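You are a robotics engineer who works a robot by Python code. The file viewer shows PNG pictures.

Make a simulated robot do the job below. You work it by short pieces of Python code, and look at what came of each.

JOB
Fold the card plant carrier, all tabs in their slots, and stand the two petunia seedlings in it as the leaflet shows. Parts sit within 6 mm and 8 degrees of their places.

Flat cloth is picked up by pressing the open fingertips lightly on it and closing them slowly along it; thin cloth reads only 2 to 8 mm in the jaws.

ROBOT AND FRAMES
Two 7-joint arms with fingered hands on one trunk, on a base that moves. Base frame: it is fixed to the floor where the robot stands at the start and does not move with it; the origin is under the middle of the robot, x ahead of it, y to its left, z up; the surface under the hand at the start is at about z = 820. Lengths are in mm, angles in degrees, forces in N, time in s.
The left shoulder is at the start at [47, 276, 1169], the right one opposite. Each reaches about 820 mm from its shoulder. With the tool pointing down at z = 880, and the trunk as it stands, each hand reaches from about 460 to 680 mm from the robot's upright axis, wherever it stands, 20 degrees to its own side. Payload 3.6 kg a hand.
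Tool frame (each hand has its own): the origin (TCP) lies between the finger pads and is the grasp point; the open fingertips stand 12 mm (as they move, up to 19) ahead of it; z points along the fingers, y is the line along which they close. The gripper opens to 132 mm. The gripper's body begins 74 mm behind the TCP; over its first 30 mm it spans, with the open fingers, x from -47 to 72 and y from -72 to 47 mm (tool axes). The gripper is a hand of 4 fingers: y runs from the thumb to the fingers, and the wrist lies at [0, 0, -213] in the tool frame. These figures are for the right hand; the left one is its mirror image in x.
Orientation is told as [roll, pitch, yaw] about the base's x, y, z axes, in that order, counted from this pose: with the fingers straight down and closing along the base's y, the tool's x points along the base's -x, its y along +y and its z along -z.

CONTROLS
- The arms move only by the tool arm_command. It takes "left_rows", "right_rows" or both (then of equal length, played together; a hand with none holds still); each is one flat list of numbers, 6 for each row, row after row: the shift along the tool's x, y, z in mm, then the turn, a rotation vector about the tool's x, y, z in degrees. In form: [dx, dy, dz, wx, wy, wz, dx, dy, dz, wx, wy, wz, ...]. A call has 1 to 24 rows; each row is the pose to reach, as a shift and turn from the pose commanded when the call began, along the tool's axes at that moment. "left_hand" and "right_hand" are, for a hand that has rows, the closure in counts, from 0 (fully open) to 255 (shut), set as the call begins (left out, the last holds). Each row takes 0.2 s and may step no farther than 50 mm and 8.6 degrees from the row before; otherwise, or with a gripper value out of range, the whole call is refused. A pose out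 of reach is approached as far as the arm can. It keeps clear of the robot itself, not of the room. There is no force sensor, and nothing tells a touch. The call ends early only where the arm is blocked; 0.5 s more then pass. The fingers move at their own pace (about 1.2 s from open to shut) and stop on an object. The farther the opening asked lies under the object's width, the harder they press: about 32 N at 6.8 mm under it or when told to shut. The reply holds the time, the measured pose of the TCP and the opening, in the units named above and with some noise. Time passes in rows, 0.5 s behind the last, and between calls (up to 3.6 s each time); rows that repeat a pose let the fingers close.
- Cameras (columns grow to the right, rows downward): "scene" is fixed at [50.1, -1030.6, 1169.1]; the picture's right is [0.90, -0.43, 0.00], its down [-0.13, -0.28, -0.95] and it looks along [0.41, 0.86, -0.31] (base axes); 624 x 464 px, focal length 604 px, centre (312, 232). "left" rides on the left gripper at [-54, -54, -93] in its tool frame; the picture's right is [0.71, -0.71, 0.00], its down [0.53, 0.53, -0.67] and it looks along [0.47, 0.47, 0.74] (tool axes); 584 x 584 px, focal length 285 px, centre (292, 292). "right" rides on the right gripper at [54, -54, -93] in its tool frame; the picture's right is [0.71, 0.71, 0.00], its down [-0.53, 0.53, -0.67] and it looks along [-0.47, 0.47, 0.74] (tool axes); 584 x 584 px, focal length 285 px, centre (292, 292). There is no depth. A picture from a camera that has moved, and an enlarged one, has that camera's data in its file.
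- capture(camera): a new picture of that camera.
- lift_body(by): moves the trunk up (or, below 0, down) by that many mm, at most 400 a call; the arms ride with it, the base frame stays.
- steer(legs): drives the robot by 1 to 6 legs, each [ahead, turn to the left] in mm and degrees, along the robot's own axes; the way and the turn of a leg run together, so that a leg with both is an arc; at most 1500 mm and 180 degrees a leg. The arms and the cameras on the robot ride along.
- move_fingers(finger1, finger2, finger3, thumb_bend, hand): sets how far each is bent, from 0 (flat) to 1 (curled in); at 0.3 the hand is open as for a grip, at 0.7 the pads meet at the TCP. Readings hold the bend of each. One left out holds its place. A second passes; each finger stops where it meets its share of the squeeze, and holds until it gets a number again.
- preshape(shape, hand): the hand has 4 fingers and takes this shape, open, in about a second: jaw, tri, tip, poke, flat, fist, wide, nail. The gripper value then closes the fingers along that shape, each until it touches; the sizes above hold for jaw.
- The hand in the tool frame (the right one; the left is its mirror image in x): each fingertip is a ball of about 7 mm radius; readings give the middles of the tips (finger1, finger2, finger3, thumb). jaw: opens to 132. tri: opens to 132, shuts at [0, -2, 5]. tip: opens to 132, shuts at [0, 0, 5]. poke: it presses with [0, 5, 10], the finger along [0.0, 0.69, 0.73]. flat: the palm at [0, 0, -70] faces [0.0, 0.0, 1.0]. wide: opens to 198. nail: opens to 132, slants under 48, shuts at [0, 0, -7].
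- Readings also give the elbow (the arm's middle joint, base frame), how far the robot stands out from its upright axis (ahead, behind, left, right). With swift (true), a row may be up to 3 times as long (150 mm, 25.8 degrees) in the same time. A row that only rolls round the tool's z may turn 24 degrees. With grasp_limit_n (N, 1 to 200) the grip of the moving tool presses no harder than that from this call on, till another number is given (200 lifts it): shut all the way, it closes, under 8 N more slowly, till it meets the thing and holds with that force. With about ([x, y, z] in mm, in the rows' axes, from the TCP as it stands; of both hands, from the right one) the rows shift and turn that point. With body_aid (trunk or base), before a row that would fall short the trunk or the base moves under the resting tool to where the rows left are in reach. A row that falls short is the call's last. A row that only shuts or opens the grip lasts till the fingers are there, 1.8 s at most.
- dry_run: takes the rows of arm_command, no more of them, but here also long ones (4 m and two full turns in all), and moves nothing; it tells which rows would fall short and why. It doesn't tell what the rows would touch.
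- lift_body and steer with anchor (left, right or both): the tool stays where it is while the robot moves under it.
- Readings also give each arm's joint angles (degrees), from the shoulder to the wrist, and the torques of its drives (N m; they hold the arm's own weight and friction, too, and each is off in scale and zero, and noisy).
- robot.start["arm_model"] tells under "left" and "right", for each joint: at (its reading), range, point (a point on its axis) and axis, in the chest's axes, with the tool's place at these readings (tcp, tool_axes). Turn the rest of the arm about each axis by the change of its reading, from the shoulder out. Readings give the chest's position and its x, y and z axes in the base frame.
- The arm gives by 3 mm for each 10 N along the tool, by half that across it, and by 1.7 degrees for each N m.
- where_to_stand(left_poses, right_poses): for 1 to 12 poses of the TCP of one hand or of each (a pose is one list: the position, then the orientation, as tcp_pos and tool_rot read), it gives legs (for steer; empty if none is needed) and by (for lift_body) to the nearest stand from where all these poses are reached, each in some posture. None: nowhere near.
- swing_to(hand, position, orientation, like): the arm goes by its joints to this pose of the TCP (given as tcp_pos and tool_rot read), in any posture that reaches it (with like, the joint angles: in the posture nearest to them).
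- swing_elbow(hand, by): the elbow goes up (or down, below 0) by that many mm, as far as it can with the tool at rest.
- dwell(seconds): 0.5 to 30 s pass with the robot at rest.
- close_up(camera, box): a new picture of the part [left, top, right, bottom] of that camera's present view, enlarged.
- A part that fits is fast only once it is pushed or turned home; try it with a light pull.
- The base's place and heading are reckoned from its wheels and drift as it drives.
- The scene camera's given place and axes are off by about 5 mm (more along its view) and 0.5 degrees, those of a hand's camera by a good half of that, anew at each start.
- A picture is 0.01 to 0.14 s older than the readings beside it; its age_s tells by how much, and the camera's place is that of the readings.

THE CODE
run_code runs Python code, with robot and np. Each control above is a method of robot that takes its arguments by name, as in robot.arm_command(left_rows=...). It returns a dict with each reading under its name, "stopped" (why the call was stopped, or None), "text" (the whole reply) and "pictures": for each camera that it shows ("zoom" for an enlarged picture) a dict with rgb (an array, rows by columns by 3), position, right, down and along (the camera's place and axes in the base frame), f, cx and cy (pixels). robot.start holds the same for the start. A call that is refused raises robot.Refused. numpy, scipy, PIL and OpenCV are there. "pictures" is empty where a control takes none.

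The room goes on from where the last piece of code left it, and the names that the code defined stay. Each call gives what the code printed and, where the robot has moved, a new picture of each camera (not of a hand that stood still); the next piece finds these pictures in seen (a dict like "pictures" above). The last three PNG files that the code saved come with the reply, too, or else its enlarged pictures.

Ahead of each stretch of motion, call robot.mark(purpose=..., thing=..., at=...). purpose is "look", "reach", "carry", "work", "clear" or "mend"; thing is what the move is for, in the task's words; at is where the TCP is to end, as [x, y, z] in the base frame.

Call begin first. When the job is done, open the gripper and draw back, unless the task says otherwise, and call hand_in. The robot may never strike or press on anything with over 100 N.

Request:
begin()

```text
The code runs in /workdir/runs/start0.
clock: 0.0
left_tcp_pos: [416.4, -49.5, 1020.9]
left_tool_rot: [0.0, 0.0, -0.1]
left_finger_gap: 132.1
left_shape: jaw
left_bend: [0.3, 0.3, 0.3, 0.3]
left_fingertips: [[-73.5, -0.7, 5.3], [-0.1, 73.2, 5.7], [73.3, 0.6, 5.1], [0.3, -72.8, 4.6]]
left_joint angles: [93.5, 14.5, -61.5, 80.3, -91.0, 101.3, -6.1]
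left_joint torques: [13.94, 3.64, 7.12, -0.24, -0.01, -0.13, 0.11]
left_elbow: [354.8, 229.2, 1180.9]
right_tcp_pos: [286.5, -388.3, 1072.9]
right_tool_rot: [0.1, 0.0, 0.0]
right_finger_gap: 132.0
right_shape: jaw
right_bend: [0.3, 0.3, 0.3, 0.3]
right_fingertips: [[72.0, -0.9, 5.2], [-0.2, 72.0, 5.3], [-72.3, 0.1, 4.9], [0.5, -73.2, 4.8]]
right_joint angles: [31.6, 104.8, -7.5, 131.0, -64.1, 95.9, 137.0]
right_joint torques: [5.19, 8.6, 4.42, -2.33, -0.01, -0.01, -0.09]
right_elbow: [74.1, -579.7, 1241.5]
trunk travel left (down, up): [-425.0, 251.0]
robot x, y, heading: [0.7, 3.3, 0.2]
stands out: [497.0, 250.0, 346.0, 653.0]
chest position: [6.1, 0.2, 1147.1]
chest axes: [[0.9996, 0.0, -0.0294], [0.0, 1.0, 0.0001], [0.0294, -0.0001, 0.9996]]
at 0 s; pictures: scene, right, left
```

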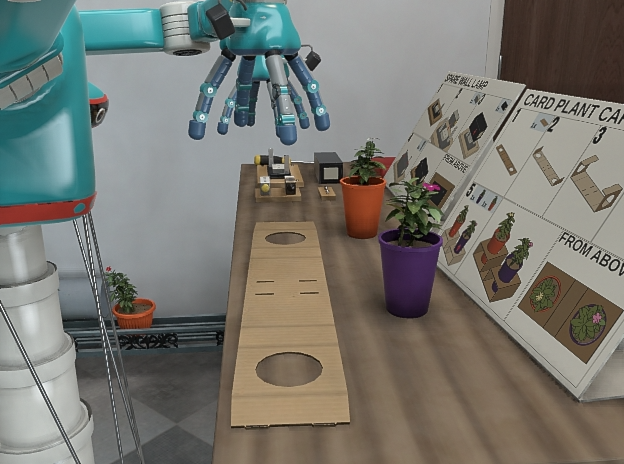

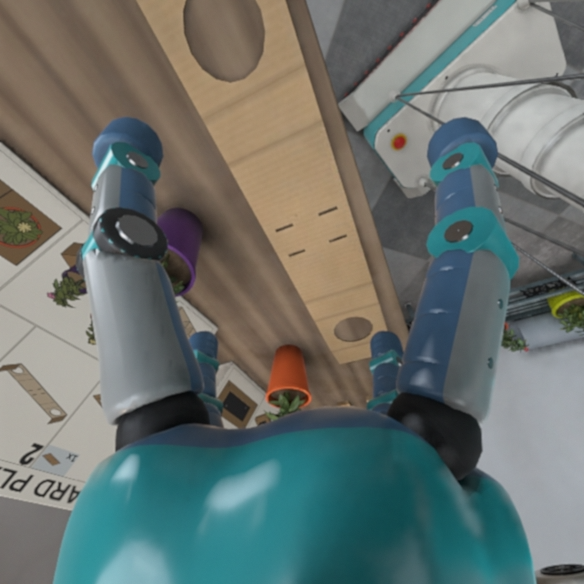

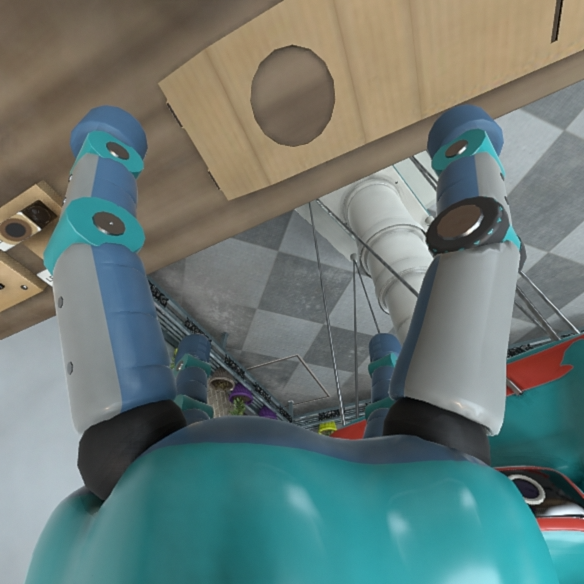

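```python
from PIL import Image
import json
print({k:v for k,v in robot.start.items() if k not in ('pictures','text')})
def save(p,name):
    Image.fromarray(np.asarray(p['rgb']).astype('uint8')).save(name)
r=robot.close_up(camera='scene',box=[424,80,624,280]); save(r['pictures']['zoom'],'a.png')
print({k:v for k,v in r['pictures']['zoom'].items() if k!='rgb'}, r['pictures']['zoom']['rgb'].shape)
r=robot.close_up(camera='scene',box=[424,200,624,400]); save(r['pictures']['zoom'],'b.png')
r=robot.close_up(camera='scene',box=[190,210,420,440]); save(r['pictures']['zoom'],'c.png')
```

```text
{'stopped': None, 'clock': 0.0, 'left_tcp_pos': [416.4, -49.5, 1020.9], 'left_tool_rot': [0.0, 0.0, -0.1], 'left_finger_gap': 132.1, 'left_shape': 'jaw', 'left_bend': [0.3, 0.3, 0.3, 0.3], 'left_fingertips': [[-73.5, -0.7, 5.3], [-0.1, 73.2, 5.7], [73.3, 0.6, 5.1], [0.3, -72.8, 4.6]], 'left_joint angles': [93.5, 14.5, -61.5, 80.3, -91.0, 101.3, -6.1], 'left_joint torques': [13.94, 3.64, 7.12, -0.24, -0.01, -0.13, 0.11], 'left_elbow': [354.8, 229.2, 1180.9], 'right_tcp_pos': [286.5, -388.3, 1072.9], 'right_tool_rot': [0.1, 0.0, 0.0], 'right_finger_gap': 132.0, 'right_shape': 'jaw', 'right_bend': [0.3, 0.3, 0.3, 0.3], 'right_fingertips': [[72.0, -0.9, 5.2], [-0.2, 72.0, 5.3], [-72.3, 0.1, 4.9], [0.5, -73.2, 4.8]], 'right_joint angles': [31.6, 104.8, -7.5, 131.0, -64.1, 95.9, 137.0], 'right_joint torques': [5.19, 8.6, 4.42, -2.33, -0.01, -0.01, -0.09], 'right_elbow': [74.1, -579.7, 1241.5], 'trunk travel left (down, up)': [-425.0, 251.0], 'robot x, y, heading': [0.7, 3.3, 0.2], 'stands out': [497.0, 250.0, 346.0, 653.0], 'chest position': [6.1, 0.2, 1147.1], 'chest axes': [[0.9996, 0.0, -0.0294], [0.0, 1.0, 0.0001], [0.0294, -0.0001, 0.9996]], 'arm_model': {'left': {'at': [93.55, 14.47, -61.46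, 80.26, -91.02, 101.27, -6.09], 'range': [[-66.0, 170.0], [-23.0, 147.0], [-147.0, 147.0], [2.0, 144.0], [-164.0, 164.0], [-115.0, 115.0], [-172.0, 172.0]], 'point': [[19.1, 214.6, 1.5], [39.1, 276.4, 21.9], [132.5, 270.4, 26.2], [348.1, 228.0, 41.8], [386.2, 141.1, 60.5], [405.4, -49.9, 99.4], [407.1, -49.9, 44.4]], 'axis': [[0.0002, -0.9554, -0.2955], [-0.0626, -0.2949, 0.9535], [-0.9969, 0.0637, -0.0458], [0.0325, -0.1964, -0.98], [-0.0984, 0.9751, -0.1987], [0.9939, 0.1063, 0.0297], [-0.0299, 0.0002, 0.9996]], 'slides': [False, False, False, False, False, False, False], 'tcp': [411.8, -49.9, -113.4], 'tool_axes': [[-0.9996, -0.0003, -0.0299], [-0.0003, 1.0, -0.0002], [0.0299, -0.0002, -0.9996]]}, 'right': {'at': [31.64, 104.83, -7.53, 130.99, -64.08, 95.88, 137.03], 'range': [[-66.0, 170.0], [-23.0, 147.0], [-147.0, 147.0], [2.0, 144.0], [-164.0, 164.0], [-115.0, 115.0], [-172.0, 172.0]], 'point': [[19.1, -214.5, 1.5], [29.6, -281.7, 4.4], [31.6, -372.0, 28.9], [62.9, -579.0, 97.4], [143.0, -530.8, 121.9], [275.2, -388.2, 145.8], [276.8, -388.2, 90.9]], 'axis': [[-0.0002, -0.9553, 0.2956], [-0.851, -0.1551, -0.5018], [0.0214, -0.9649, 0.2619], [-0.4087, 0.2306, 0.883], [0.6747, 0.7279, 0.1222], [-0.7314, 0.6816, -0.0215], [0.0293, -0.0001, -0.9996]], 'slides': [False, False, False, False, False, False, False], 'tcp': [281.4, -388.2, -67.0], 'tool_axes': [[-0.9996, 0.0, -0.0293], [0.0, 1.0, -0.0001], [0.0293, -0.0001, -0.9996]]}}}
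{'position': array([   50.1, -1030.6,  1169.1]), 'right': array([ 0.902 , -0.4317,  0.    ]), 'down': array([-0.1348, -0.2817, -0.95  ]), 'along': array([ 0.4101,  0.8569, -0.3123]), 'f': 1401.6, 'cx': -99.8, 'cy': 352.6, 'age_s': 0.117} (464, 624, 3)
at 0 s; pictures: a.png, b.png, c.png
```

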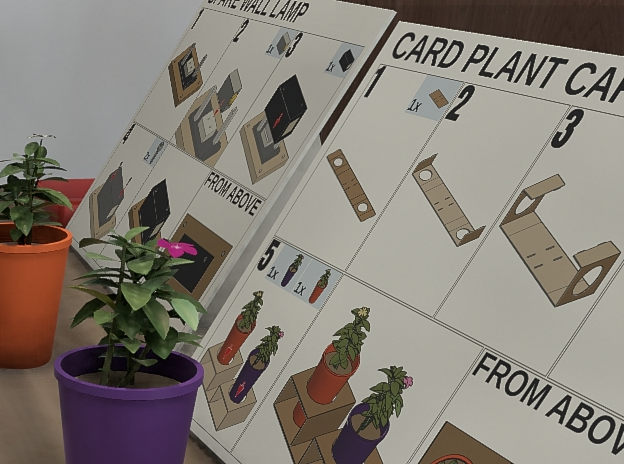

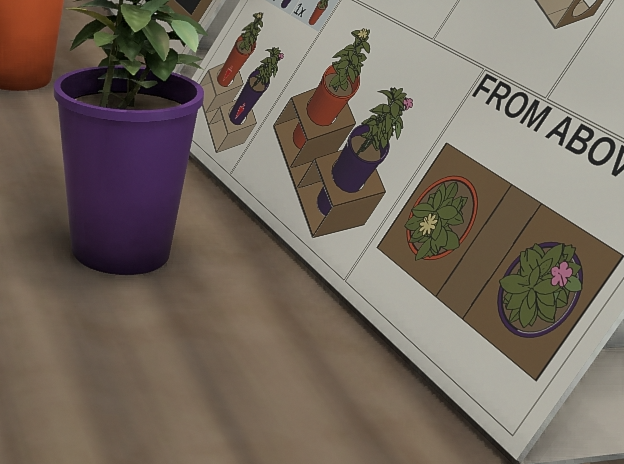

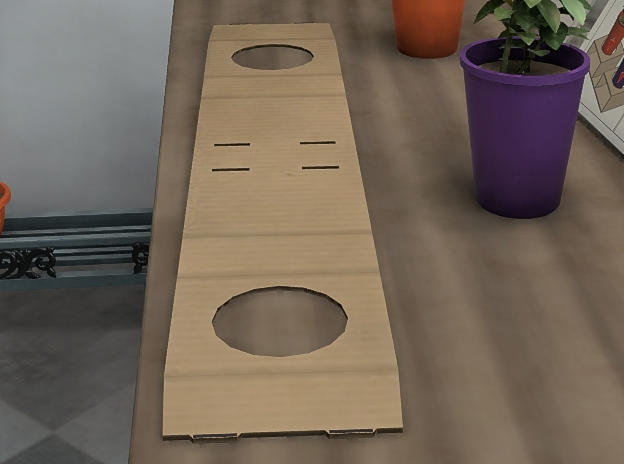

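```python
r=robot.close_up(camera='scene',box=[524,120,624,220]); save(r['pictures']['zoom'],'a.png')
r=robot.close_up(camera='scene',box=[440,200,550,310]); save(r['pictures']['zoom'],'b.png')
r=robot.close_up(camera='right',box=[0,130,200,520]); save(r['pictures']['zoom'],'c.png')
```

```text
at 0 s; pictures: a.png, b.png, c.png
```

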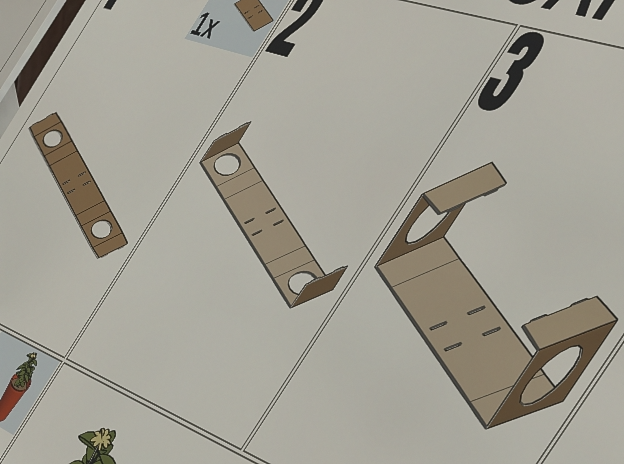

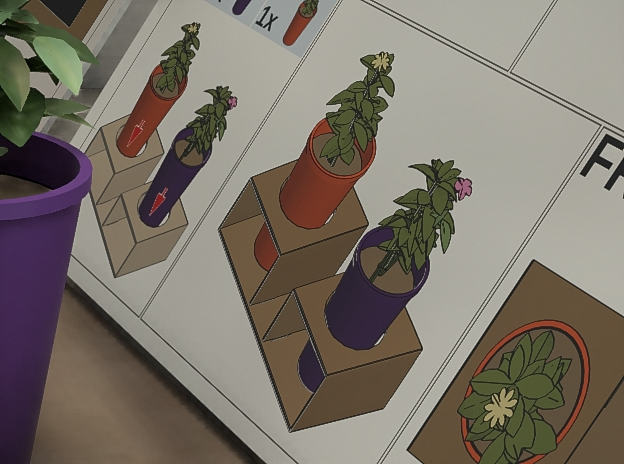

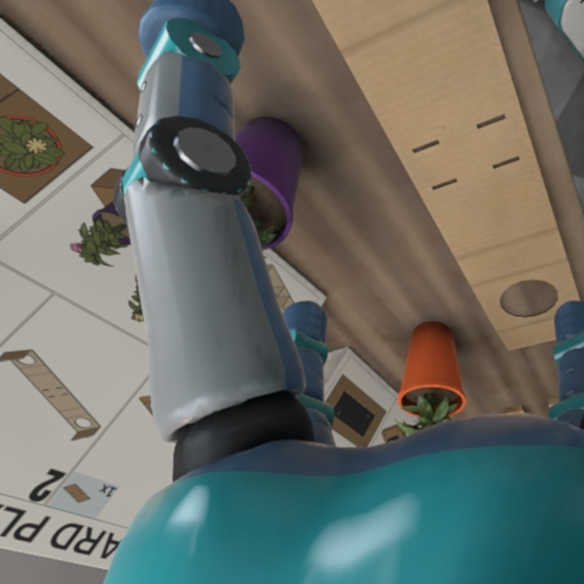

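```python
import cv2
np.set_printoptions(precision=1,suppress=True,linewidth=150)
def ray(p,u,v):
    d=np.array(p['along'])+np.array(p['right'])*(u-p['cx'])/p['f']+np.array(p['down'])*(v-p['cy'])/p['f']
    return np.array(p['position'],float),d/np.linalg.norm(d)
def onz(p,u,v,z):
    o,d=ray(p,u,v); return o+d*(z-o[2])/d[2]
def proj(p,X):
    X=np.atleast_2d(X)-np.array(p['position']); a=X@np.array(p['along'])
    return np.stack([p['cx']+p['f']*(X@np.array(p['right']))/a,p['cy']+p['f']*(X@np.array(p['down']))/a],-1)
def tri(*obs):
    A=np.zeros((3,3));b=np.zeros(3)
    for p,u,v in obs:
        o,d=ray(p,u,v);M=np.eye(3)-np.outer(d,d);A+=M;b+=M@o
    X=np.linalg.solve(A,b)
    return X,[float(np.linalg.norm(np.cross(X-ray(*o)[0],ray(*o)[1]))) for o in obs]
def ortho(p,z,x0,x1,y0,y1,s=2):
    # image: rows = -x (ahead is up), cols = -y
    xs=np.arange(x1,x0,-1/s); ys=np.arange(y1,y0,-1/s)
    Y,X=np.meshgrid(ys,xs); P=np.stack([X.ravel(),Y.ravel(),np.full(X.size,z)],1)
    uv=proj(p,P).reshape(X.shape+(2,)).astype('float32')
    return cv2.remap(np.asarray(p['rgb']).astype('uint8'),uv[...,0]-0.5,uv[...,1]-0.5,cv2.INTER_CUBIC)
def grid(im,x0,x1,y0,y1,s,step=50):
    im=im.copy()
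    for x in range(int(np.ceil(x0/step)*step),int(x1),step):
        r=int((x1-x)*s); cv2.line(im,(0,r),(im.shape[1],r),(0,255,255),1); cv2.putText(im,str(x),(0,r-2),0,0.4,(255,255,0),1)
    for y in range(int(np.ceil(y0/step)*step),int(y1),step):
        c=int((y1-y)*s); cv2.line(im,(c,0),(c,im.shape[0]),(0,255,255),1); cv2.putText(im,str(y),(c+2,12),0,0.4,(255,255,0),1)
    return im
S0=robot.start['pictures']
for k in S0: print(k,{a:b for a,b in S0[k].items() if a!='rgb'})
ims=[grid(ortho(S0[k],823,150,750,-700,300,1.2),150,750,-700,300,1.2) for k in ('scene','right','left')]
for i,n in zip(ims,'abc'): Image.fromarray(i).save(n+'.png')
```

```text
scene {'position': array([   50.1, -1030.6,  1169.1]), 'right': array([ 0.9, -0.4,  0. ]), 'down': array([-0.1, -0.3, -0.9]), 'along': array([ 0.4,  0.9, -0.3]), 'f': 604.1, 'cx': 312.0, 'cy': 232.0, 'age_s': 0.117}
right {'position': array([ 233.8, -439.9, 1162.3]), 'right': array([-0.7,  0.7,  0. ]), 'down': array([0.5, 0.5, 0.7]), 'along': array([ 0.5,  0.5, -0.7]), 'f': 284.6, 'cx': 292.0, 'cy': 292.0, 'age_s': 0.031}
left {'position': array([ 469.2, -104.1, 1113.6]), 'right': array([-0.7, -0.7,  0. ]), 'down': array([-0.5,  0.5,  0.7]), 'along': array([-0.5,  0.5, -0.7]), 'f': 284.6, 'cx': 292.0, 'cy': 292.0, 'age_s': 0.047}
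at 0 s; pictures: a.png, b.png, c.png
```

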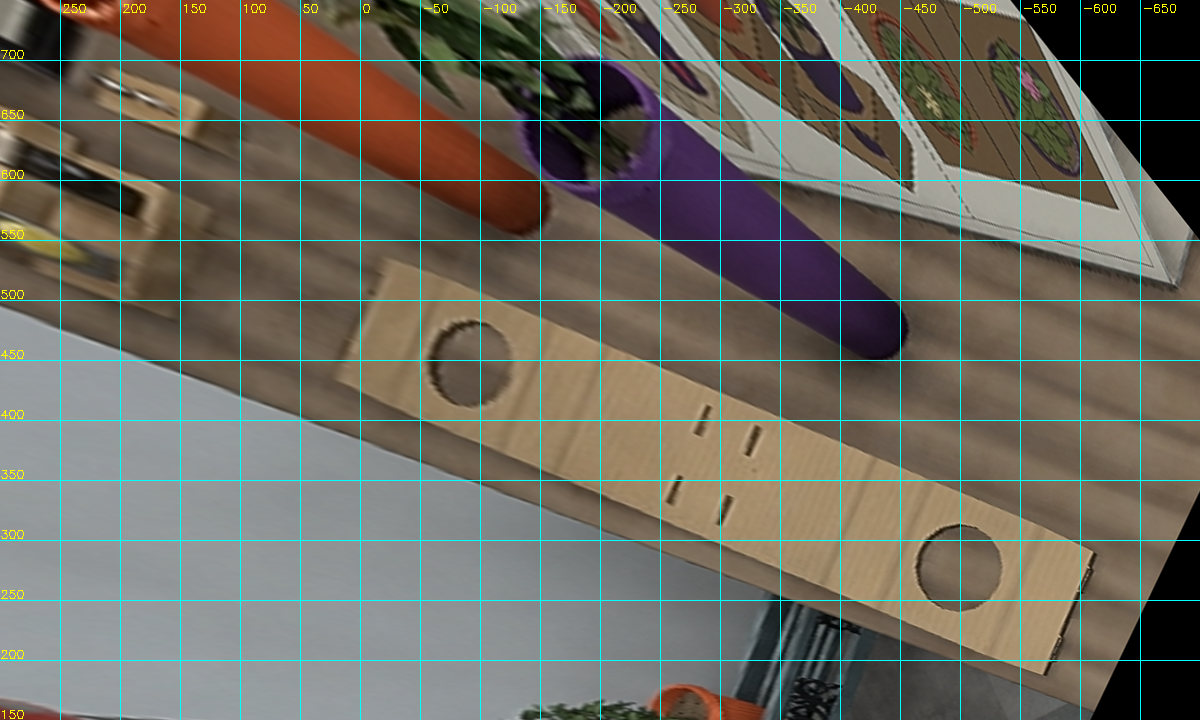

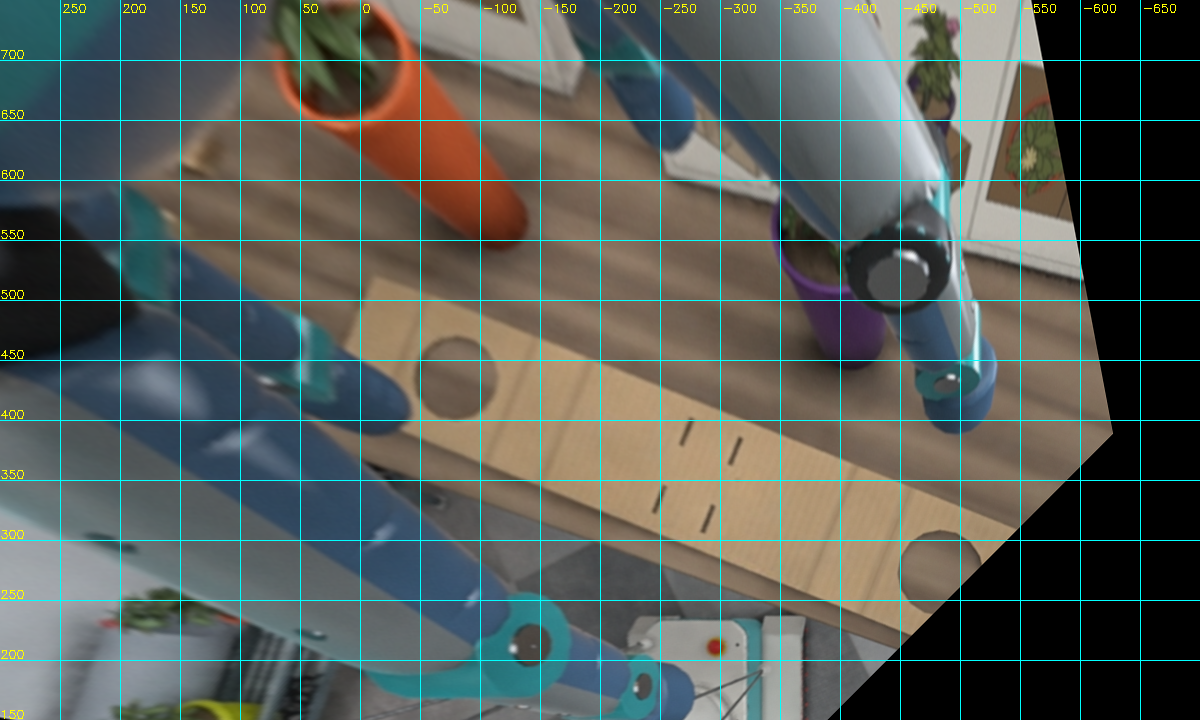

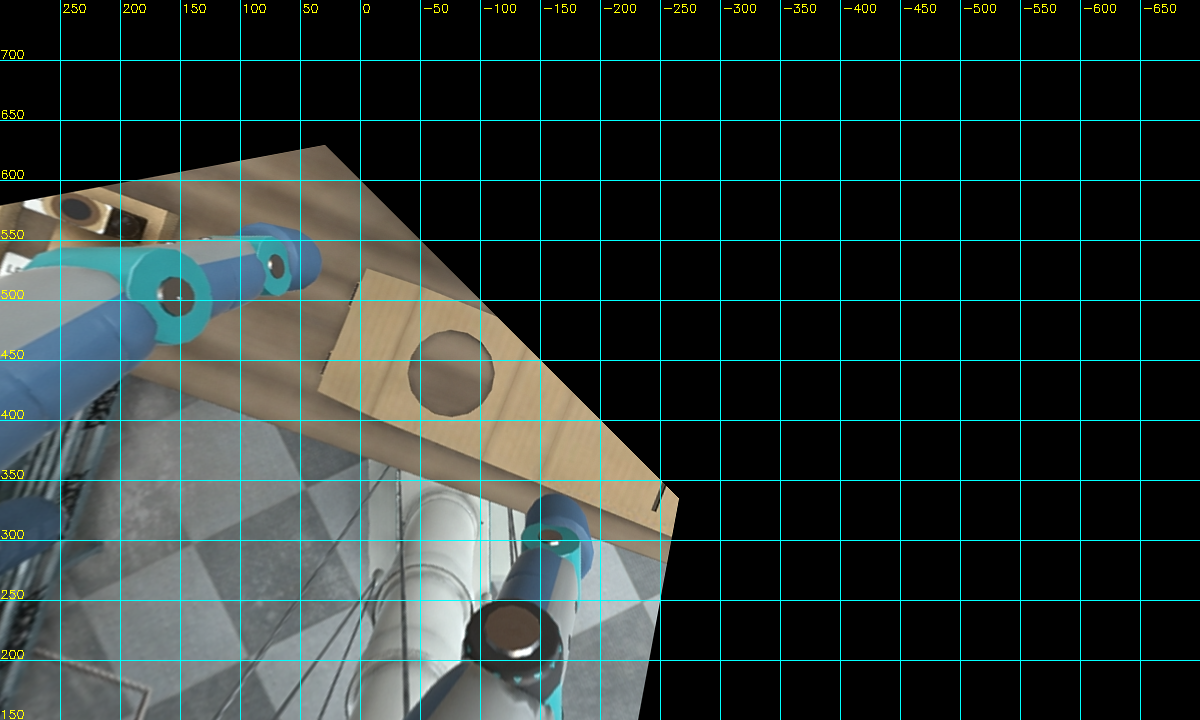

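```python
Z={}
def zoom(cam,box,name=None,key=None):
    r=robot.close_up(camera=cam,box=box); p=r['pictures']['zoom']
    if name: save(p,name)
    if key: Z[key]=p
    return p
zoom('scene',[220,340,360,445],'a.png','s_near')
zoom('scene',[236,205,336,280],'b.png','s_far')
zoom('left',[140,50,300,210],'c.png','l_end')
```

```text
at 0 s; pictures: a.png, b.png, c.png
```

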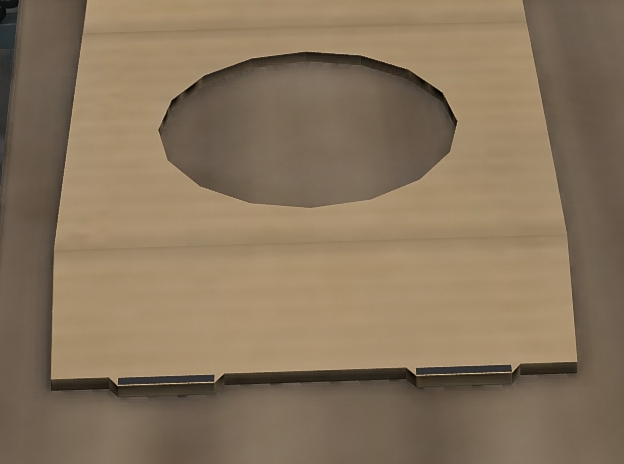

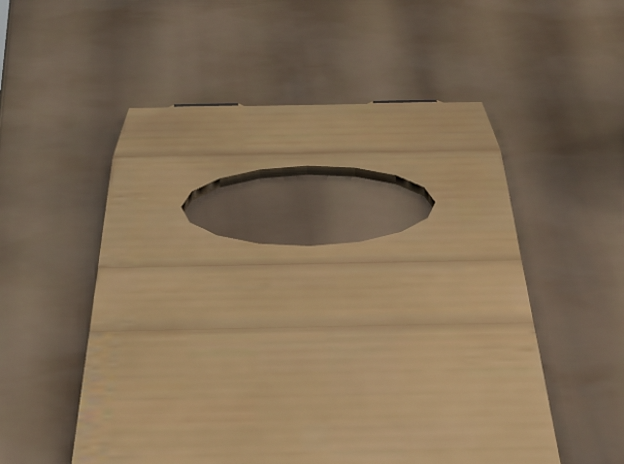

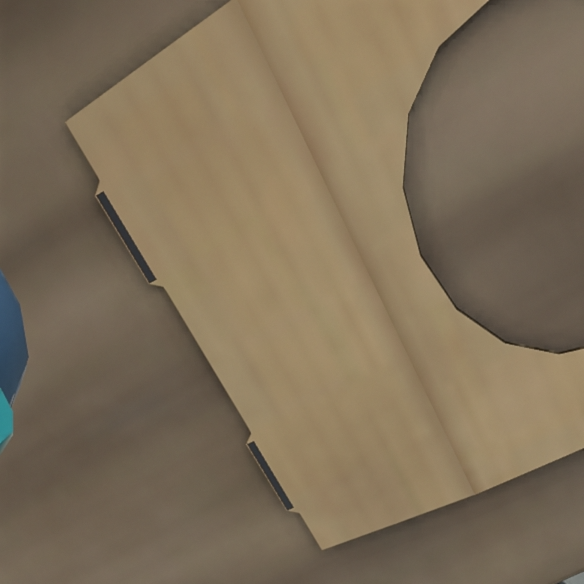

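```python
zoom('scene',[230,260,350,350],'a.png','s_mid')
zoom('left',[190,0,440,250],'b.png','l_mid')
zoom('right',[130,0,380,250],'c.png','r_near')
```

```text
at 0 s; pictures: a.png, b.png, c.png
```

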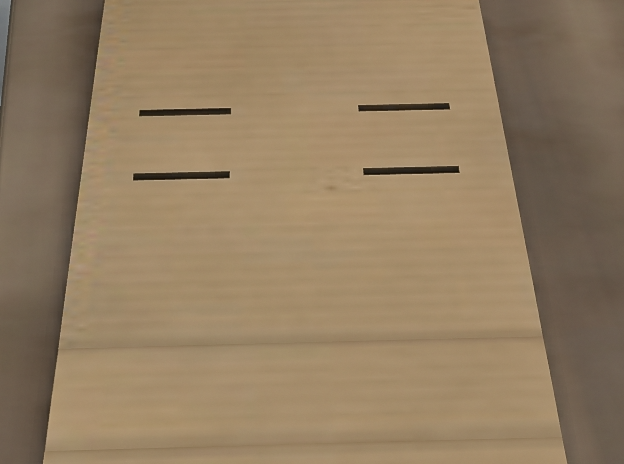

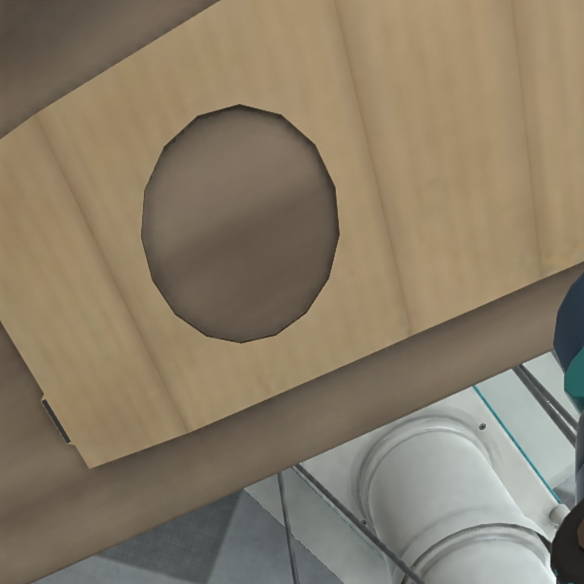

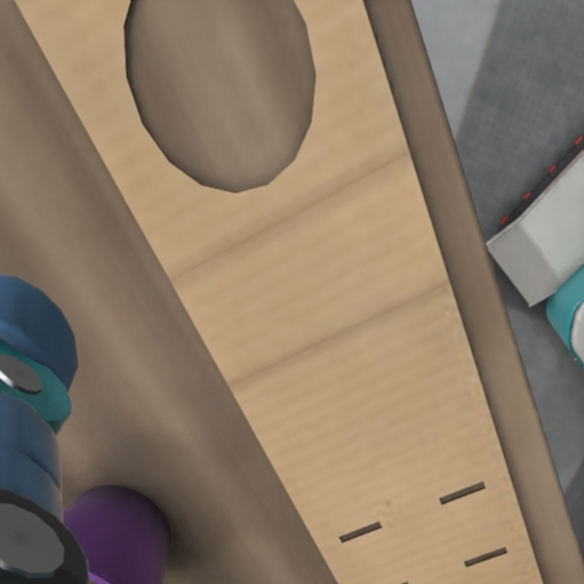

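```python
zoom('right',[240,190,410,360+10],'a.png','r_far')
zoom('scene',[330,130,470,325],'b.png','s_pots')
zoom('left',[434,0,584,150],'c.png','l_slot')
```

```text
at 0 s; pictures: a.png, b.png, c.png
```

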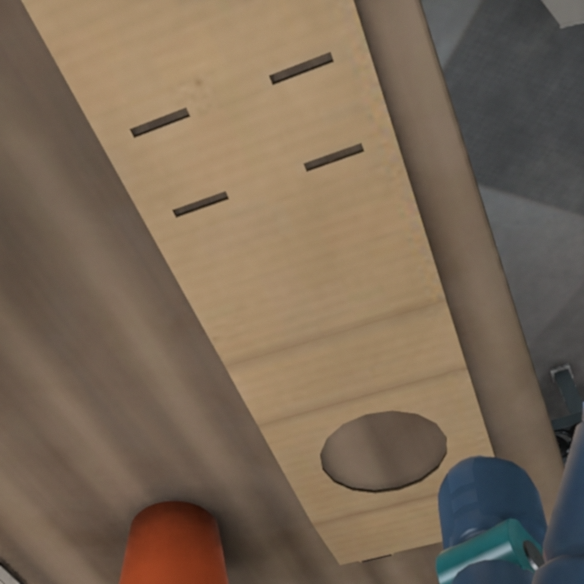

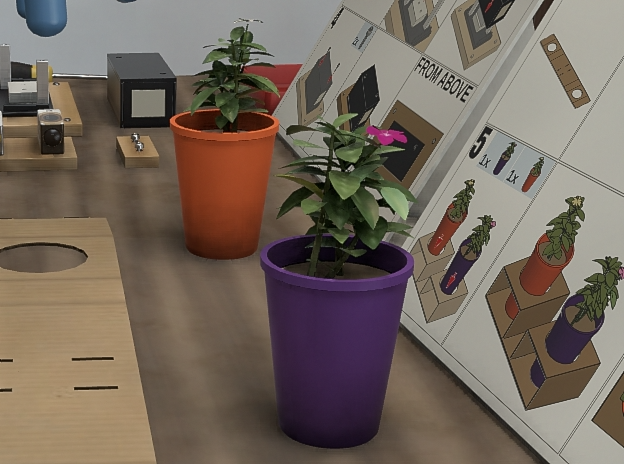

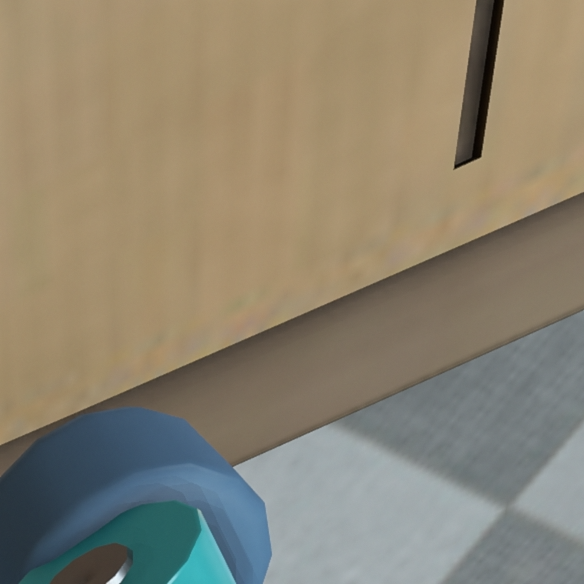

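```python
from scipy.optimize import least_squares
from scipy.spatial.transform import Rotation as Rot
# (zoomkey, side(+1 left,-1 right), station, across, u, v)
OB=[('l_end',1,'e','F',66,123),('l_end',1,'e','N',323,549),('l_end',1,'c1','N',477,494),
('l_mid',1,'e','N',90,468),('l_mid',1,'c1','N',190,432),('l_mid',1,'c1','F',38,113),('l_mid',1,'c2','N',412,333),('l_mid',1,'c3','N',541,279),('l_slot',1,'s','n2',467.5,163),
('s_far',1,'e','N',129,108),('s_far',1,'e','F',482,102),('s_far',1,'c1','N',113,158),('s_far',1,'c1','F',499,151),('s_far',1,'c2','N',99,268),('s_far',1,'c2','F',520,260),('s_far',1,'c3','N',90,331),('s_far',1,'c3','F',534,324),
('s_near',-1,'e','N',51,379),('s_near',-1,'e','F',577,362),('s_near',-1,'c1','N',55,250),('s_near',-1,'c1','F',567,236),('s_near',-1,'c2','N',84,32),('s_near',-1,'c2','F',525,24),
('s_mid',1,'s','n2',139.5,113),('s_mid',1,'s','n1',231,111),('s_mid',1,'s','f1',358.5,108),('s_mid',1,'s','f2',449.5,106),
('s_mid',-1,'s','n2',133.5,177),('s_mid',-1,'s','n1',230,174.5),('s_mid',-1,'s','f1',363.5,171.5),('s_mid',-1,'s','f2',459,169.5),
('s_mid',-1,'c3','N',58,350),('s_mid',-1,'c3','F',542,337),('s_mid',-1,'c2','N',45,451),('s_mid',-1,'c2','F',562,438),
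('r_near',-1,'c2','F',172,279),('r_near',-1,'c2','N',409,152),('r_near',-1,'c3','F',232,387),('r_near',-1,'c3','N',449,283),
('r_far',-1,'s','f2',132,133),('r_far',-1,'s','f1',188,112),('r_far',-1,'s','n1',271,80),('r_far',-1,'s','n2',332,57),
('r_far',1,'s','f2',174,213),('r_far',1,'s','f1',227,195),('r_far',1,'s','n1',305.5,167),('r_far',1,'s','n2',363,148),
('r_far',1,'c3','F',226,366),('r_far',1,'c3','N',443,298),('r_far',1,'c2','F',260,428),('r_far',1,'c2','N',466,368),('r_far',1,'c1','F',315,525),('r_far',1,'e','F',339,565)]
def corr(p,c):
    R=Rot.from_rotvec(np.radians(c[3:6])).as_matrix(); q=dict(p)
    q['position']=np.array(p['position'])+c[:3]
    for k in('right','down','along'): q[k]=R@np.array(p[k])
    return q
names='cx cy ang z W s w1 w2 c3 L3 L2 L1 a3L a2L a1L a3R a2R a1R'.split()
x0=np.array([358,-280,22.5,823,55,22,19,44,125,50,95,50,0,0,5,0,0,5]+[0]*18,float)
def cardpt(m,side,st,ac):
    w={'F':m['W'],'N':-m['W'],'f1':m['w1'],'f2':m['w2'],'n1':-m['w1'],'n2':-m['w2']}[ac]
    sd='L' if side>0 else 'R'
    if st=='s': u,z=m['s'],0
    else:
        u,z=m['c3'],0;a=0
        for nm,L,an in(('c2','L3','a3'),('c1','L2','a2'),('e','L1','a1')):
            if st=='c3':break
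            a+=np.radians(m[an+sd]);u+=m[L]*np.cos(a);z+=m[L]*np.sin(a)
            if st==nm:break
    t=np.radians(m['ang']);U=np.array([np.sin(t),np.cos(t),0]);Wv=np.array([np.cos(t),-np.sin(t),0])
    return np.array([m['cx'],m['cy'],m['z']+z])+U*u*side+Wv*w
def res(x):
    m=dict(zip(names,x));C={'s':x[18:24],'l':x[24:30],'r':x[30:36]};r=[]
    for k,side,st,ac,u,v in OB:
        r+=list((proj(corr(Z[k],C[k[0]]),cardpt(m,side,st,ac))[0]-[u,v])/(1.0 if st in('e','s') else 2.0))
    r+=list(C['s']/[5,5,5,.5,.5,.5])+list(C['l']/[3,3,3,.35,.35,.35])+list(C['r']/[3,3,3,.35,.35,.35])+[(m['z']-823)/5]
    return np.array(r)
sol=least_squares(res,x0);M=dict(zip(names,sol.x))
sd=np.sqrt(np.diag(np.linalg.inv(sol.jac.T@sol.jac)))
for n,v,s in zip(names,sol.x,sd):print(n,round(v,2),'+-',round(s,2))
print(np.round(sol.x[18:].reshape(3,6),2).tolist(), np.sqrt(np.mean(sol.fun**2)))
CS=sol.x[18:24].copy()
```

```text
cx 357.84 +- 2.23
cy -278.29 +- 2.27
ang 21.94 +- 0.19
z 816.95 +- 2.46
W 57.33 +- 0.34
s 22.35 +- 0.2
w1 18.37 +- 0.16
w2 44.5 +- 0.27
c3 122.35 +- 0.79
L3 51.43 +- 0.65
L2 100.03 +- 0.89
L1 50.97 +- 0.61
a3L -1.28 +- 0.61
a2L 1.17 +- 0.81
a1L -1.17 +- 0.87
a3R 0.29 +- 0.58
a2R -0.6 +- 0.76
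a1R 2.63 +- 0.87
[[1.68, 3.84, 0.65, -0.13, 0.12, 0.72], [0.19, 0.28, -0.36, 0.68, -0.5, -0.33], [-0.8, -1.66, 2.31, 0.04, -0.2, -0.04]] 1.7143175754453914
at 0 s; pictures: none, as the robot has not moved
```

```python
names='cx cy ang z W s w1 w2 c3 L3 L2 L1 a3L a2L a1L a3R a2R a1R'.split()
def cardpt2(m,side,st,ac):
    m=dict(m)
    if st=='e': m['W']=m['We']
    return cardpt(m,side,st,ac)
def res(x):
    m=dict(zip(names,x));m['We']=x[36];C={'s':x[18:24],'l':x[24:30],'r':x[30:36]};r=[]
    for k,side,st,ac,u,v in OB:
        r+=list((proj(corr(Z[k],C[k[0]]),cardpt2(m,side,st,ac))[0]-[u,v])/(1.0 if st in('e','s') else 2.0))
    r+=list(C['s']/[5,5,5,.5,.5,.5])+list(C['l']/[3,3,3,.35,.35,.35])+list(C['r']/[3,3,3,.35,.35,.35])+[(m['z']-823)/5]
    return np.array(r)
sol=least_squares(res,np.r_[x0,53]);M=dict(zip(names,sol.x));M['We']=sol.x[36]
sd=np.sqrt(np.diag(np.linalg.inv(sol.jac.T@sol.jac)))
for n,v,s in zip(names,sol.x,sd):print(n,round(v,2),'+-',round(s,2))
print(M['We'],np.round(sol.x[18:36].reshape(3,6),2).tolist(), np.sqrt(np.mean(sol.fun**2)))
CS=sol.x[18:24].copy()
for o,r in zip(OB,sol.fun[:2*len(OB)].reshape(-1,2)):
    if np.abs(r).max()>1.2: print(o,r)
```

```text
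cx 356.6 +- 2.23
cy -280.84 +- 2.26
ang 22.03 +- 0.19
z 819.13 +- 2.46
W 58.3 +- 0.35
s 22.43 +- 0.2
w1 18.25 +- 0.15
w2 44.25 +- 0.27
c3 122.48 +- 0.79
L3 50.97 +- 0.64
L2 99.7 +- 0.88
L1 49.34 +- 0.59
a3L -0.85 +- 0.61
a2L 0.8 +- 0.81
a1L 0.42 +- 0.89
a3R -0.14 +- 0.58
a2R -0.16 +- 0.76
a1R 1.63 +- 0.87
55.44666719378017 [[1.5, 6.99, -5.44, 0.2, -0.01, 0.64], [1.55, 1.84, -1.16, -0.04, 0.02, -0.2], [-2.09, -4.36, 4.51, 0.06, -0.2, -0.06]] 0.5624474194822201
('s_far', 1, 'c3', 'F', 534, 324) [-0.6 -1.4]
('s_mid', -1, 'c3', 'N', 58, 350) [ 0.6 -1.4]
('r_far', 1, 'c3', 'N', 443, 298) [1.3 1.4]
('r_far', 1, 'c1', 'F', 315, 525) [-1.3 -0.2]
at 0 s; pictures: none, as the robot has not moved
```

```python
zoom('scene',[175,10,345,150],'a.png','s_hand')
im=grid(ortho(S0['left'],0,-1600,600,-800,1600,0.4),-1600,600,-800,1600,0.4,200); Image.fromarray(im).save('b.png')
zoom('scene',[0,160,300,464],'c.png','s_edge')
CL=sol.x[24:30].copy();CR=sol.x[30:36].copy()
t=np.radians(M['ang']);U=np.array([np.sin(t),np.cos(t),0]);Wv=np.array([np.cos(t),-np.sin(t),0]);C0=np.array([M['cx'],M['cy'],M['z']])
def cf(X,C=None): 
    d=np.array(X)-C0; return np.array([d@Wv,d@U,d[2]])
zt=M['z']-3
for k,uv,c in [('l_mid',(0,583),CL),('l_mid',(245,488),CL),('l_mid',(550,350),CL),('l_slot',(584,309),CL),('r_near',(411,0),CR),('r_near',(583,560),CR),('r_far',(418,0),CR),('r_far',(560,470),CR)]:
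    print(k,cf(onz(corr(Z[k],c),*uv,zt)))
for uv in [(213,460),(241,165)]: print(cf(onz(corr(S0['scene'],CS),*uv,zt)))
print('slot width',cf(onz(corr(Z['l_slot'],CL),454,169,M['z'])),cf(onz(corr(Z['l_slot'],CL),481,157,M['z'])))
print('hole',[cf(onz(corr(Z['l_mid'],CL),*uv,M['z'])) for uv in[(240,104),(240,343),(141,230),(339,230)]])
print('tab',[cf(onz(corr(Z['l_end'],CL),*uv,M['z'])) for uv in[(100,181),(95,193),(150,284),(164,288)]])
```

```text
l_mid [-92.  400.6  -3. ]
l_mid [-93.7 261.   -3. ]
l_mid [-87.3 121.4  -3. ]
l_slot [-82.4  -6.7  -3. ]
r_near [ -74.7 -214.2   -3. ]
r_near [-85.1  49.6  -3. ]
r_far [-81.4 -30.3  -3. ]
r_far [-92.3 282.2  -3. ]
[ -67.7 -365.1   -3. ]
[-119.5  886.4   -3. ]
slot width [-44.3  24.8   0. ] [-44.3  20.1   0. ]
hole [array([ 33.9, 209.3,   0. ]), array([-33.6, 238. ,   0. ]), array([ 16. , 256.5,   0. ]), array([-12.7, 189.5,   0. ])]
tab [array([ 43.4, 322.6,   0. ]), array([ 41.9, 325.3,   0. ]), array([ 21.2, 325.4,   0. ]), array([ 19.1, 322.7,   0. ])]
at 0 s; pictures: a.png, b.png, c.png
```

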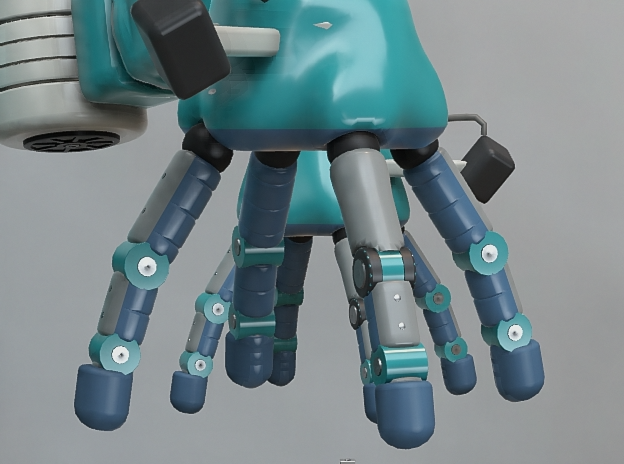

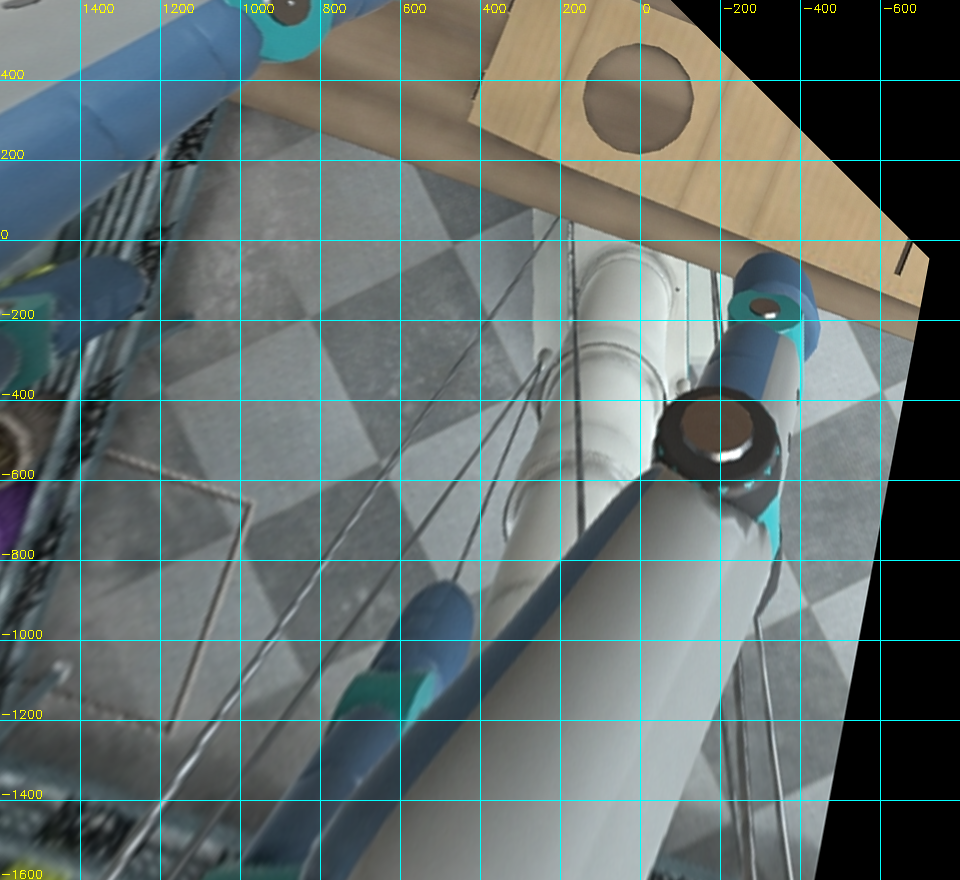

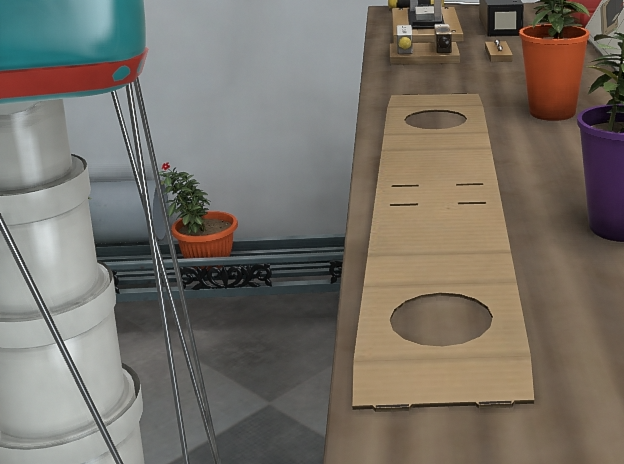

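```python
AM=robot.start['arm_model']
def rotm(ax,deg):
    ax=np.array(ax,float); return Rot.from_rotvec(ax/np.linalg.norm(ax)*np.radians(deg)).as_matrix()
def _r(k,a):
    K=np.array([[0,-k[2],k[1]],[k[2],0,-k[0]],[-k[1],k[0],0]]);return np.eye(3)+np.sin(a)*K+(1-np.cos(a))*K@K
PRE={h:dict(at=np.array(AM[h]['at']),P=np.array(AM[h]['point']),A=np.array([np.array(a)/np.linalg.norm(a) for a in AM[h]['axis']]),rng=np.array(AM[h]['range']),tcp=np.array(AM[h]['tcp']),R=np.array(AM[h]['tool_axes']).T) for h in AM}
def fk(h,q,full=False):
    m=PRE[h];R=np.eye(3);t=np.zeros(3);pts=[];axs=[]
    for i in range(7):
        pts.append(R@m['P'][i]+t);axs.append(R@m['A'][i])
        Ri=_r(m['A'][i],np.radians(q[i]-m['at'][i]));t=t+R@(m['P'][i]-Ri@m['P'][i]);R=R@Ri
    p=R@m['tcp']+t
    return (p,R@m['R'],np.array(pts),np.array(axs)) if full else (p,R@m['R'])
def ik(h,p,R,q0,it=60,center=0.0):
    m=PRE[h];q=np.array(q0,float);lo,hi=m['rng'].T;mid=(lo+hi)/2;half=(hi-lo)/2
    for n in range(it):
        pp,RR,pts,axs=fk(h,q,True)
        e=np.r_[(p-pp)/300,Rot.from_matrix(R@RR.T).as_rotvec()]
        J=np.vstack([np.cross(axs,pp-pts).T/300,axs.T])
        Ji=J.T@np.linalg.inv(J@J.T+1e-4*np.eye(6))
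        dq=Ji@e
        if center and n<it-6:
            g=-center*((q-mid)/half)**5; dq+=(np.eye(7)-Ji@J)@g
        mx=np.abs(dq).max()
        if mx>0.3:dq*=0.3/mx
        q=np.clip(q+np.degrees(dq),lo,hi)
        if mx<1e-4:break
    pp,RR=fk(h,q)
    return q,np.linalg.norm(p-pp),np.degrees(Rot.from_matrix(R@RR.T).magnitude())
C3,L3,L2,L1=122.5,51,100,49.5
def chain(th3,th2,th1,d=25):
    a3,a2,a1=np.radians(np.cumsum([th3,th2,th1]))
    c3=np.array([C3,0]);c2=c3+L3*np.array([np.cos(a3),np.sin(a3)]);c1=c2+L2*np.array([np.cos(a2),np.sin(a2)])
    return c1+d*np.array([np.cos(a1),np.sin(a1)]),np.degrees(a1),(c3,c2,c1)
PATH=[(0,0,a) for a in range(0,90,10)]+[(0,a,90) for a in range(0,90,10)]+[(a,90,90) for a in range(0,91,10)]
CH_P=np.array(robot.start['chest position']);CH_R=np.array(robot.start['chest axes']).T
def sideR(psi):
    # tool z ahead; psi=0: tool y up (thumb below)
    R0=np.array([[0,1,0],[0,0,1],[1,0,0]],float).T   # columns x,y,z
    return rotm([1,0,0],psi)@R0
def test(h,D,psi0,dz=0,uoff=0,q0=None,verbose=False,center=0.3):
    s=1 if h=='left' else -1;qs=[];worst=0
    q=q0
    for th in PATH:
        (u,z),phi,_=chain(*th)
        p=CH_R.T@(np.array([D,s*u+uoff,818+z-dz])-CH_P);R=CH_R.T@sideR(psi0+s*phi)
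        if q is None:
            best=None
            for q7 in(-150,-50,50,150):
                for q5 in(-90,0,90):
                    qq,e,a=ik(h,p,R,[20,20,0,80,q5,20,q7],80,center)
                    sc=e+a*5+0.002*np.abs(qq[:6]-[20,20,0,80,0,0]).sum()
                    if verbose and e<1 and a<1: print('  start',qq)
                    if best is None or sc<best[0]:best=(sc,qq)
            q=best[1]
        q,e,a=ik(h,p,R,q,25,center);qs.append(q);worst=max(worst,e+a*3)
    return np.array(qs),worst
print(np.linalg.det(sideR(0)))
for h in('left','right'):
    print(h,fk(h,np.zeros(7),True)[2].tolist(),fk(h,np.zeros(7),True)[3].round(2).tolist(),fk(h,np.zeros(7)))
qs,w=test('left',540,45,verbose=True);print(w);print(qs[::3])
```

```text
1.0
left [[19.1, 214.6, 1.5], [19.07362713410454, 282.6837307191437, 1.5701130164363235], [19.16333794069289, 282.6440055248347, -92.12108386929097], [48.440553919021, 282.5740408713224, -310.44955138900224], [19.31339186828103, 282.58662063842286, -402.66949648017766], [19.452990311982347, 282.64477144763816, -598.5338044353482], [19.495056314706147, 282.5866928622008, -653.5600241613056]] [[0.0, -0.96, -0.3], [1.0, 0.0, 0.0], [-0.0, 0.0, 1.0], [-0.0, -1.0, 0.0], [-0.0, 0.0, 1.0], [0.0, -1.0, 0.0], [-0.0, 0.0, 1.0]] (array([  19.6,  282.6, -811.4]), array([[-0.,  1.,  0.],
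       [ 1.,  0., -0.],
       [-0.,  0., -1.]]))
right [[19.1, -214.5, 1.5], [19.070103751634505, -282.57713063972597, 1.5582243593373786], [19.131901924897097, -282.578777104865, -92.02775844938736], [48.45817455141605, -282.5548542877349, -310.3415444582738], [19.31581641971087, -282.5753015135843, -402.4839480759049], [19.49076663874905, -282.5775782805529, -598.3991832855157], [19.530811706683522, -282.59078535897424, -653.3224772687212]] [[-0.0, -0.96, 0.3], [-1.0, -0.0, -0.0], [0.0, -0.0, -1.0], [0.0, -1.0, 0.0], [0.0, -0.0, -1.0], [0.0, -1.0, 0.0], [0.0, -0.0, -1.0]] (array([  19.7, -282.6, -811.3]), array([[ 0.,  1.,  0.],
       [ 1.,  0., -0.],
       [-0.,  0., -1.]]))
  start [ -1.3   1.5   0.9  95.2  27.5  -2.6 -70.9]
  start [  11.3   38.8  -41.    96.   111.6   40.7 -116.6]
  start [ -1.2   6.   -3.4  95.2 -54.5  -4.2  15.2]
  start [ -1.3   2.7  -0.2  95.2   0.6  -2.3 -42.9]
  start [ -1.3   1.3   1.1  95.2  31.9  -2.8 -75.5]
  start [  -0.9   -4.2    6.8   95.2 -110.7    7.7   62. ]
  start [ -1.2   5.3  -2.8  95.2 -48.6  -3.6   8.7]
  start [ -1.3   2.4   0.   95.2   7.5  -2.3 -50. ]
  start [  -0.9   -4.2    6.8   95.2 -110.7    7.7   62. ]
  start [  6.7  32.6 -32.   95.8 -71.3 -32.9  58.7]
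  start [ -1.3   3.7  -1.2  95.2 156.1   2.6 162.6]
0.00841514851304078
[[  -1.3    2.7   -0.3   95.2   -0.5   -2.3  -41.7]
 [  -1.3    4.1   -2.1   97.8  -21.5   -5.2  -49.6]
 [  -0.9    8.2   -7.3   99.7  -46.2  -10.3  -51.3]
 [   2.7   20.7  -21.1  100.6  -62.7  -24.4  -53.4]
 [  12.8   34.6  -37.6  109.2  -51.5  -45.5  -81.3]
 [  28.2   40.3  -55.6  112.5  -45.5  -64.2 -106.1]
 [  46.2   38.2  -76.   109.5  -39.8  -80.5 -126.5]
 [  68.1   29.9  -98.8  104.1  -25.2  -95.4 -140.6]
 [  87.5   11.4 -123.4   93.2    0.1 -100.6 -144.6]
 [  89.4   -3.2 -136.2   79.8   13.4  -96.  -162.5]]
at 0 s; pictures: none, as the robot has not moved
```

```python
def ik_sw(h,p,R,sw,q0,it=50):
    # IK with the elbow at swivel sw (0 = straight below the shoulder-wrist line, + outward)
    m=PRE[h];q=np.array(q0,float);s=1 if h=='left' else -1
    def swv(q):
        pts=fk(h,q,True)[2];S,E,Wr=pts[1],pts[3],pts[5];n=(Wr-S)/np.linalg.norm(Wr-S)
        d=np.array([0,0,-1.]);d-=n*(d@n);d/=np.linalg.norm(d);o=np.cross(n,d)*s
        return np.degrees(np.arctan2((E-S)@o,(E-S)@d))
    def f(q):
        pp,RR=fk(h,q);return np.r_[(p-pp)/5,np.degrees(Rot.from_matrix(R@RR.T).as_rotvec()),swv(q)-sw]
    r=least_squares(f,q,max_nfev=it);return r.x,r.cost
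for D in(460,520):
  for sw in(15,35,55):
    q=np.array([0,20,-20,90,-80,-40,0.]);out=[]
    for th in PATH:
        (u,z),phi,_=chain(*th)
        p=CH_R.T@(np.array([D,u,818+z])-CH_P);R=CH_R.T@sideR(45+phi)
        q,c=ik_sw('left',p,R,sw,q);out.append(q)
    out=np.array(out);print(D,sw);print(out[[0,9,14,18,22,27]])
```

```text
460 15
[[ -14.5   11.2  -10.1  107.7  -80.4   -8.7   43.9]
 [ -13.5   13.   -15.3  112.9  -63.2  -16.   -63.6]
 [  -7.4   15.5  -26.   124.2  -49.8  -34.9 -129.7]
 [   1.    14.   -39.3  121.1  -58.8  -48.4 -163.9]
 [   8.5    8.7  -49.3  112.6  -65.6  -57.8 -198.6]
 [  12.     2.8  -56.    93.   -76.7  -60.3 -231.8]]
460 35
[[ -10.4   26.2  -22.9  108.   -79.1  -25.2   54. ]
 [  -7.9   28.1  -27.8  113.3  -69.   -32.   -46.4]
 [   1.3   30.2  -37.7  124.7  -54.3  -49.6 -112.9]
 [  12.5   26.2  -51.4  121.6  -56.9  -64.1 -152.2]
 [  21.3   18.2  -61.1  113.1  -59.4  -73.6 -189.7]
 [  24.3    9.6  -68.6   93.4  -65.7  -75.  -226.4]]
460 55
[[  -2.7   39.8  -37.7  108.4  -74.2  -41.6   61. ]
 [   1.3   41.4  -42.7  113.8  -66.9  -48.2  -36.3]
 [  13.6   42.6  -52.8  125.3  -53.7  -64.8  -99.9]
 [  27.    35.3  -66.4  122.1  -52.3  -79.3 -140.9]
 [  36.    24.5  -74.9  113.5  -51.3  -88.3 -179.5]
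 [  37.7   13.3  -82.2   93.6  -53.8  -88.6 -218.5]]
520 15
[[  -4.2   10.8   -8.5   98.7  -71.    -8.8   35.7]
 [  -3.4   11.5  -12.8  103.9  -56.2  -15.4  -69.5]
 [   1.6   12.1  -21.3  114.6  -43.8  -32.4 -133.9]
 [   7.7    9.7  -32.4  111.6  -53.9  -43.1 -166.4]
 [  13.9    4.6  -41.3  103.4  -62.2  -50.8 -199.2]
 [  17.3   -1.1  -47.6   83.6  -76.4  -52.8 -230.1]]
520 35
[[  -0.5   24.9  -22.3   99.   -74.5  -24.    52.2]
 [   1.3   25.8  -26.1  104.2  -64.2  -29.8  -48.4]
 [   8.6   26.6  -33.5  115.1  -49.2  -45.3 -114.7]
 [  17.2   22.4  -44.6  112.1  -52.4  -57.1 -152.9]
 [  24.7   15.2  -53.4  103.9  -56.   -65.1 -189.2]
 [  27.6    6.6  -60.7   84.   -64.8  -66.2 -224.6]]
520 55
[[   6.6   37.6  -37.8   99.4  -70.1  -39.1   61.3]
 [   9.6   38.6  -41.5  104.6  -62.5  -44.6  -36.2]
 [  19.2   39.2  -48.4  115.6  -48.8  -58.7 -100. ]
 [  29.6   32.5  -59.4  112.7  -48.   -70.6 -140.5]
 [  37.4   22.9  -67.5  104.3  -48.1  -78.4 -178.5]
 [  39.3   11.7  -74.9   84.3  -52.9  -78.4 -216.9]]
at 0 s; pictures: none, as the robot has not moved
```

```python
p=zoom('scene',[370,160,470,325],'a.png','s_purple')
p=zoom('scene',[325,130,405,245],'b.png','s_orange')
p=zoom('scene',[510,255,624,370],None,'s_above')
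save(p,'c.png')
for i in range(3):
    r=robot.capture(camera='scene');print(list(r.keys()) if i==0 else '',r.get('left_tcp_pos'),r.get('robot x, y, heading'))
```

```text
['stopped', 'text', 'taken', 'pictures'] None None
 None None
 None None
at 0 s; pictures: a.png, b.png, c.png
```

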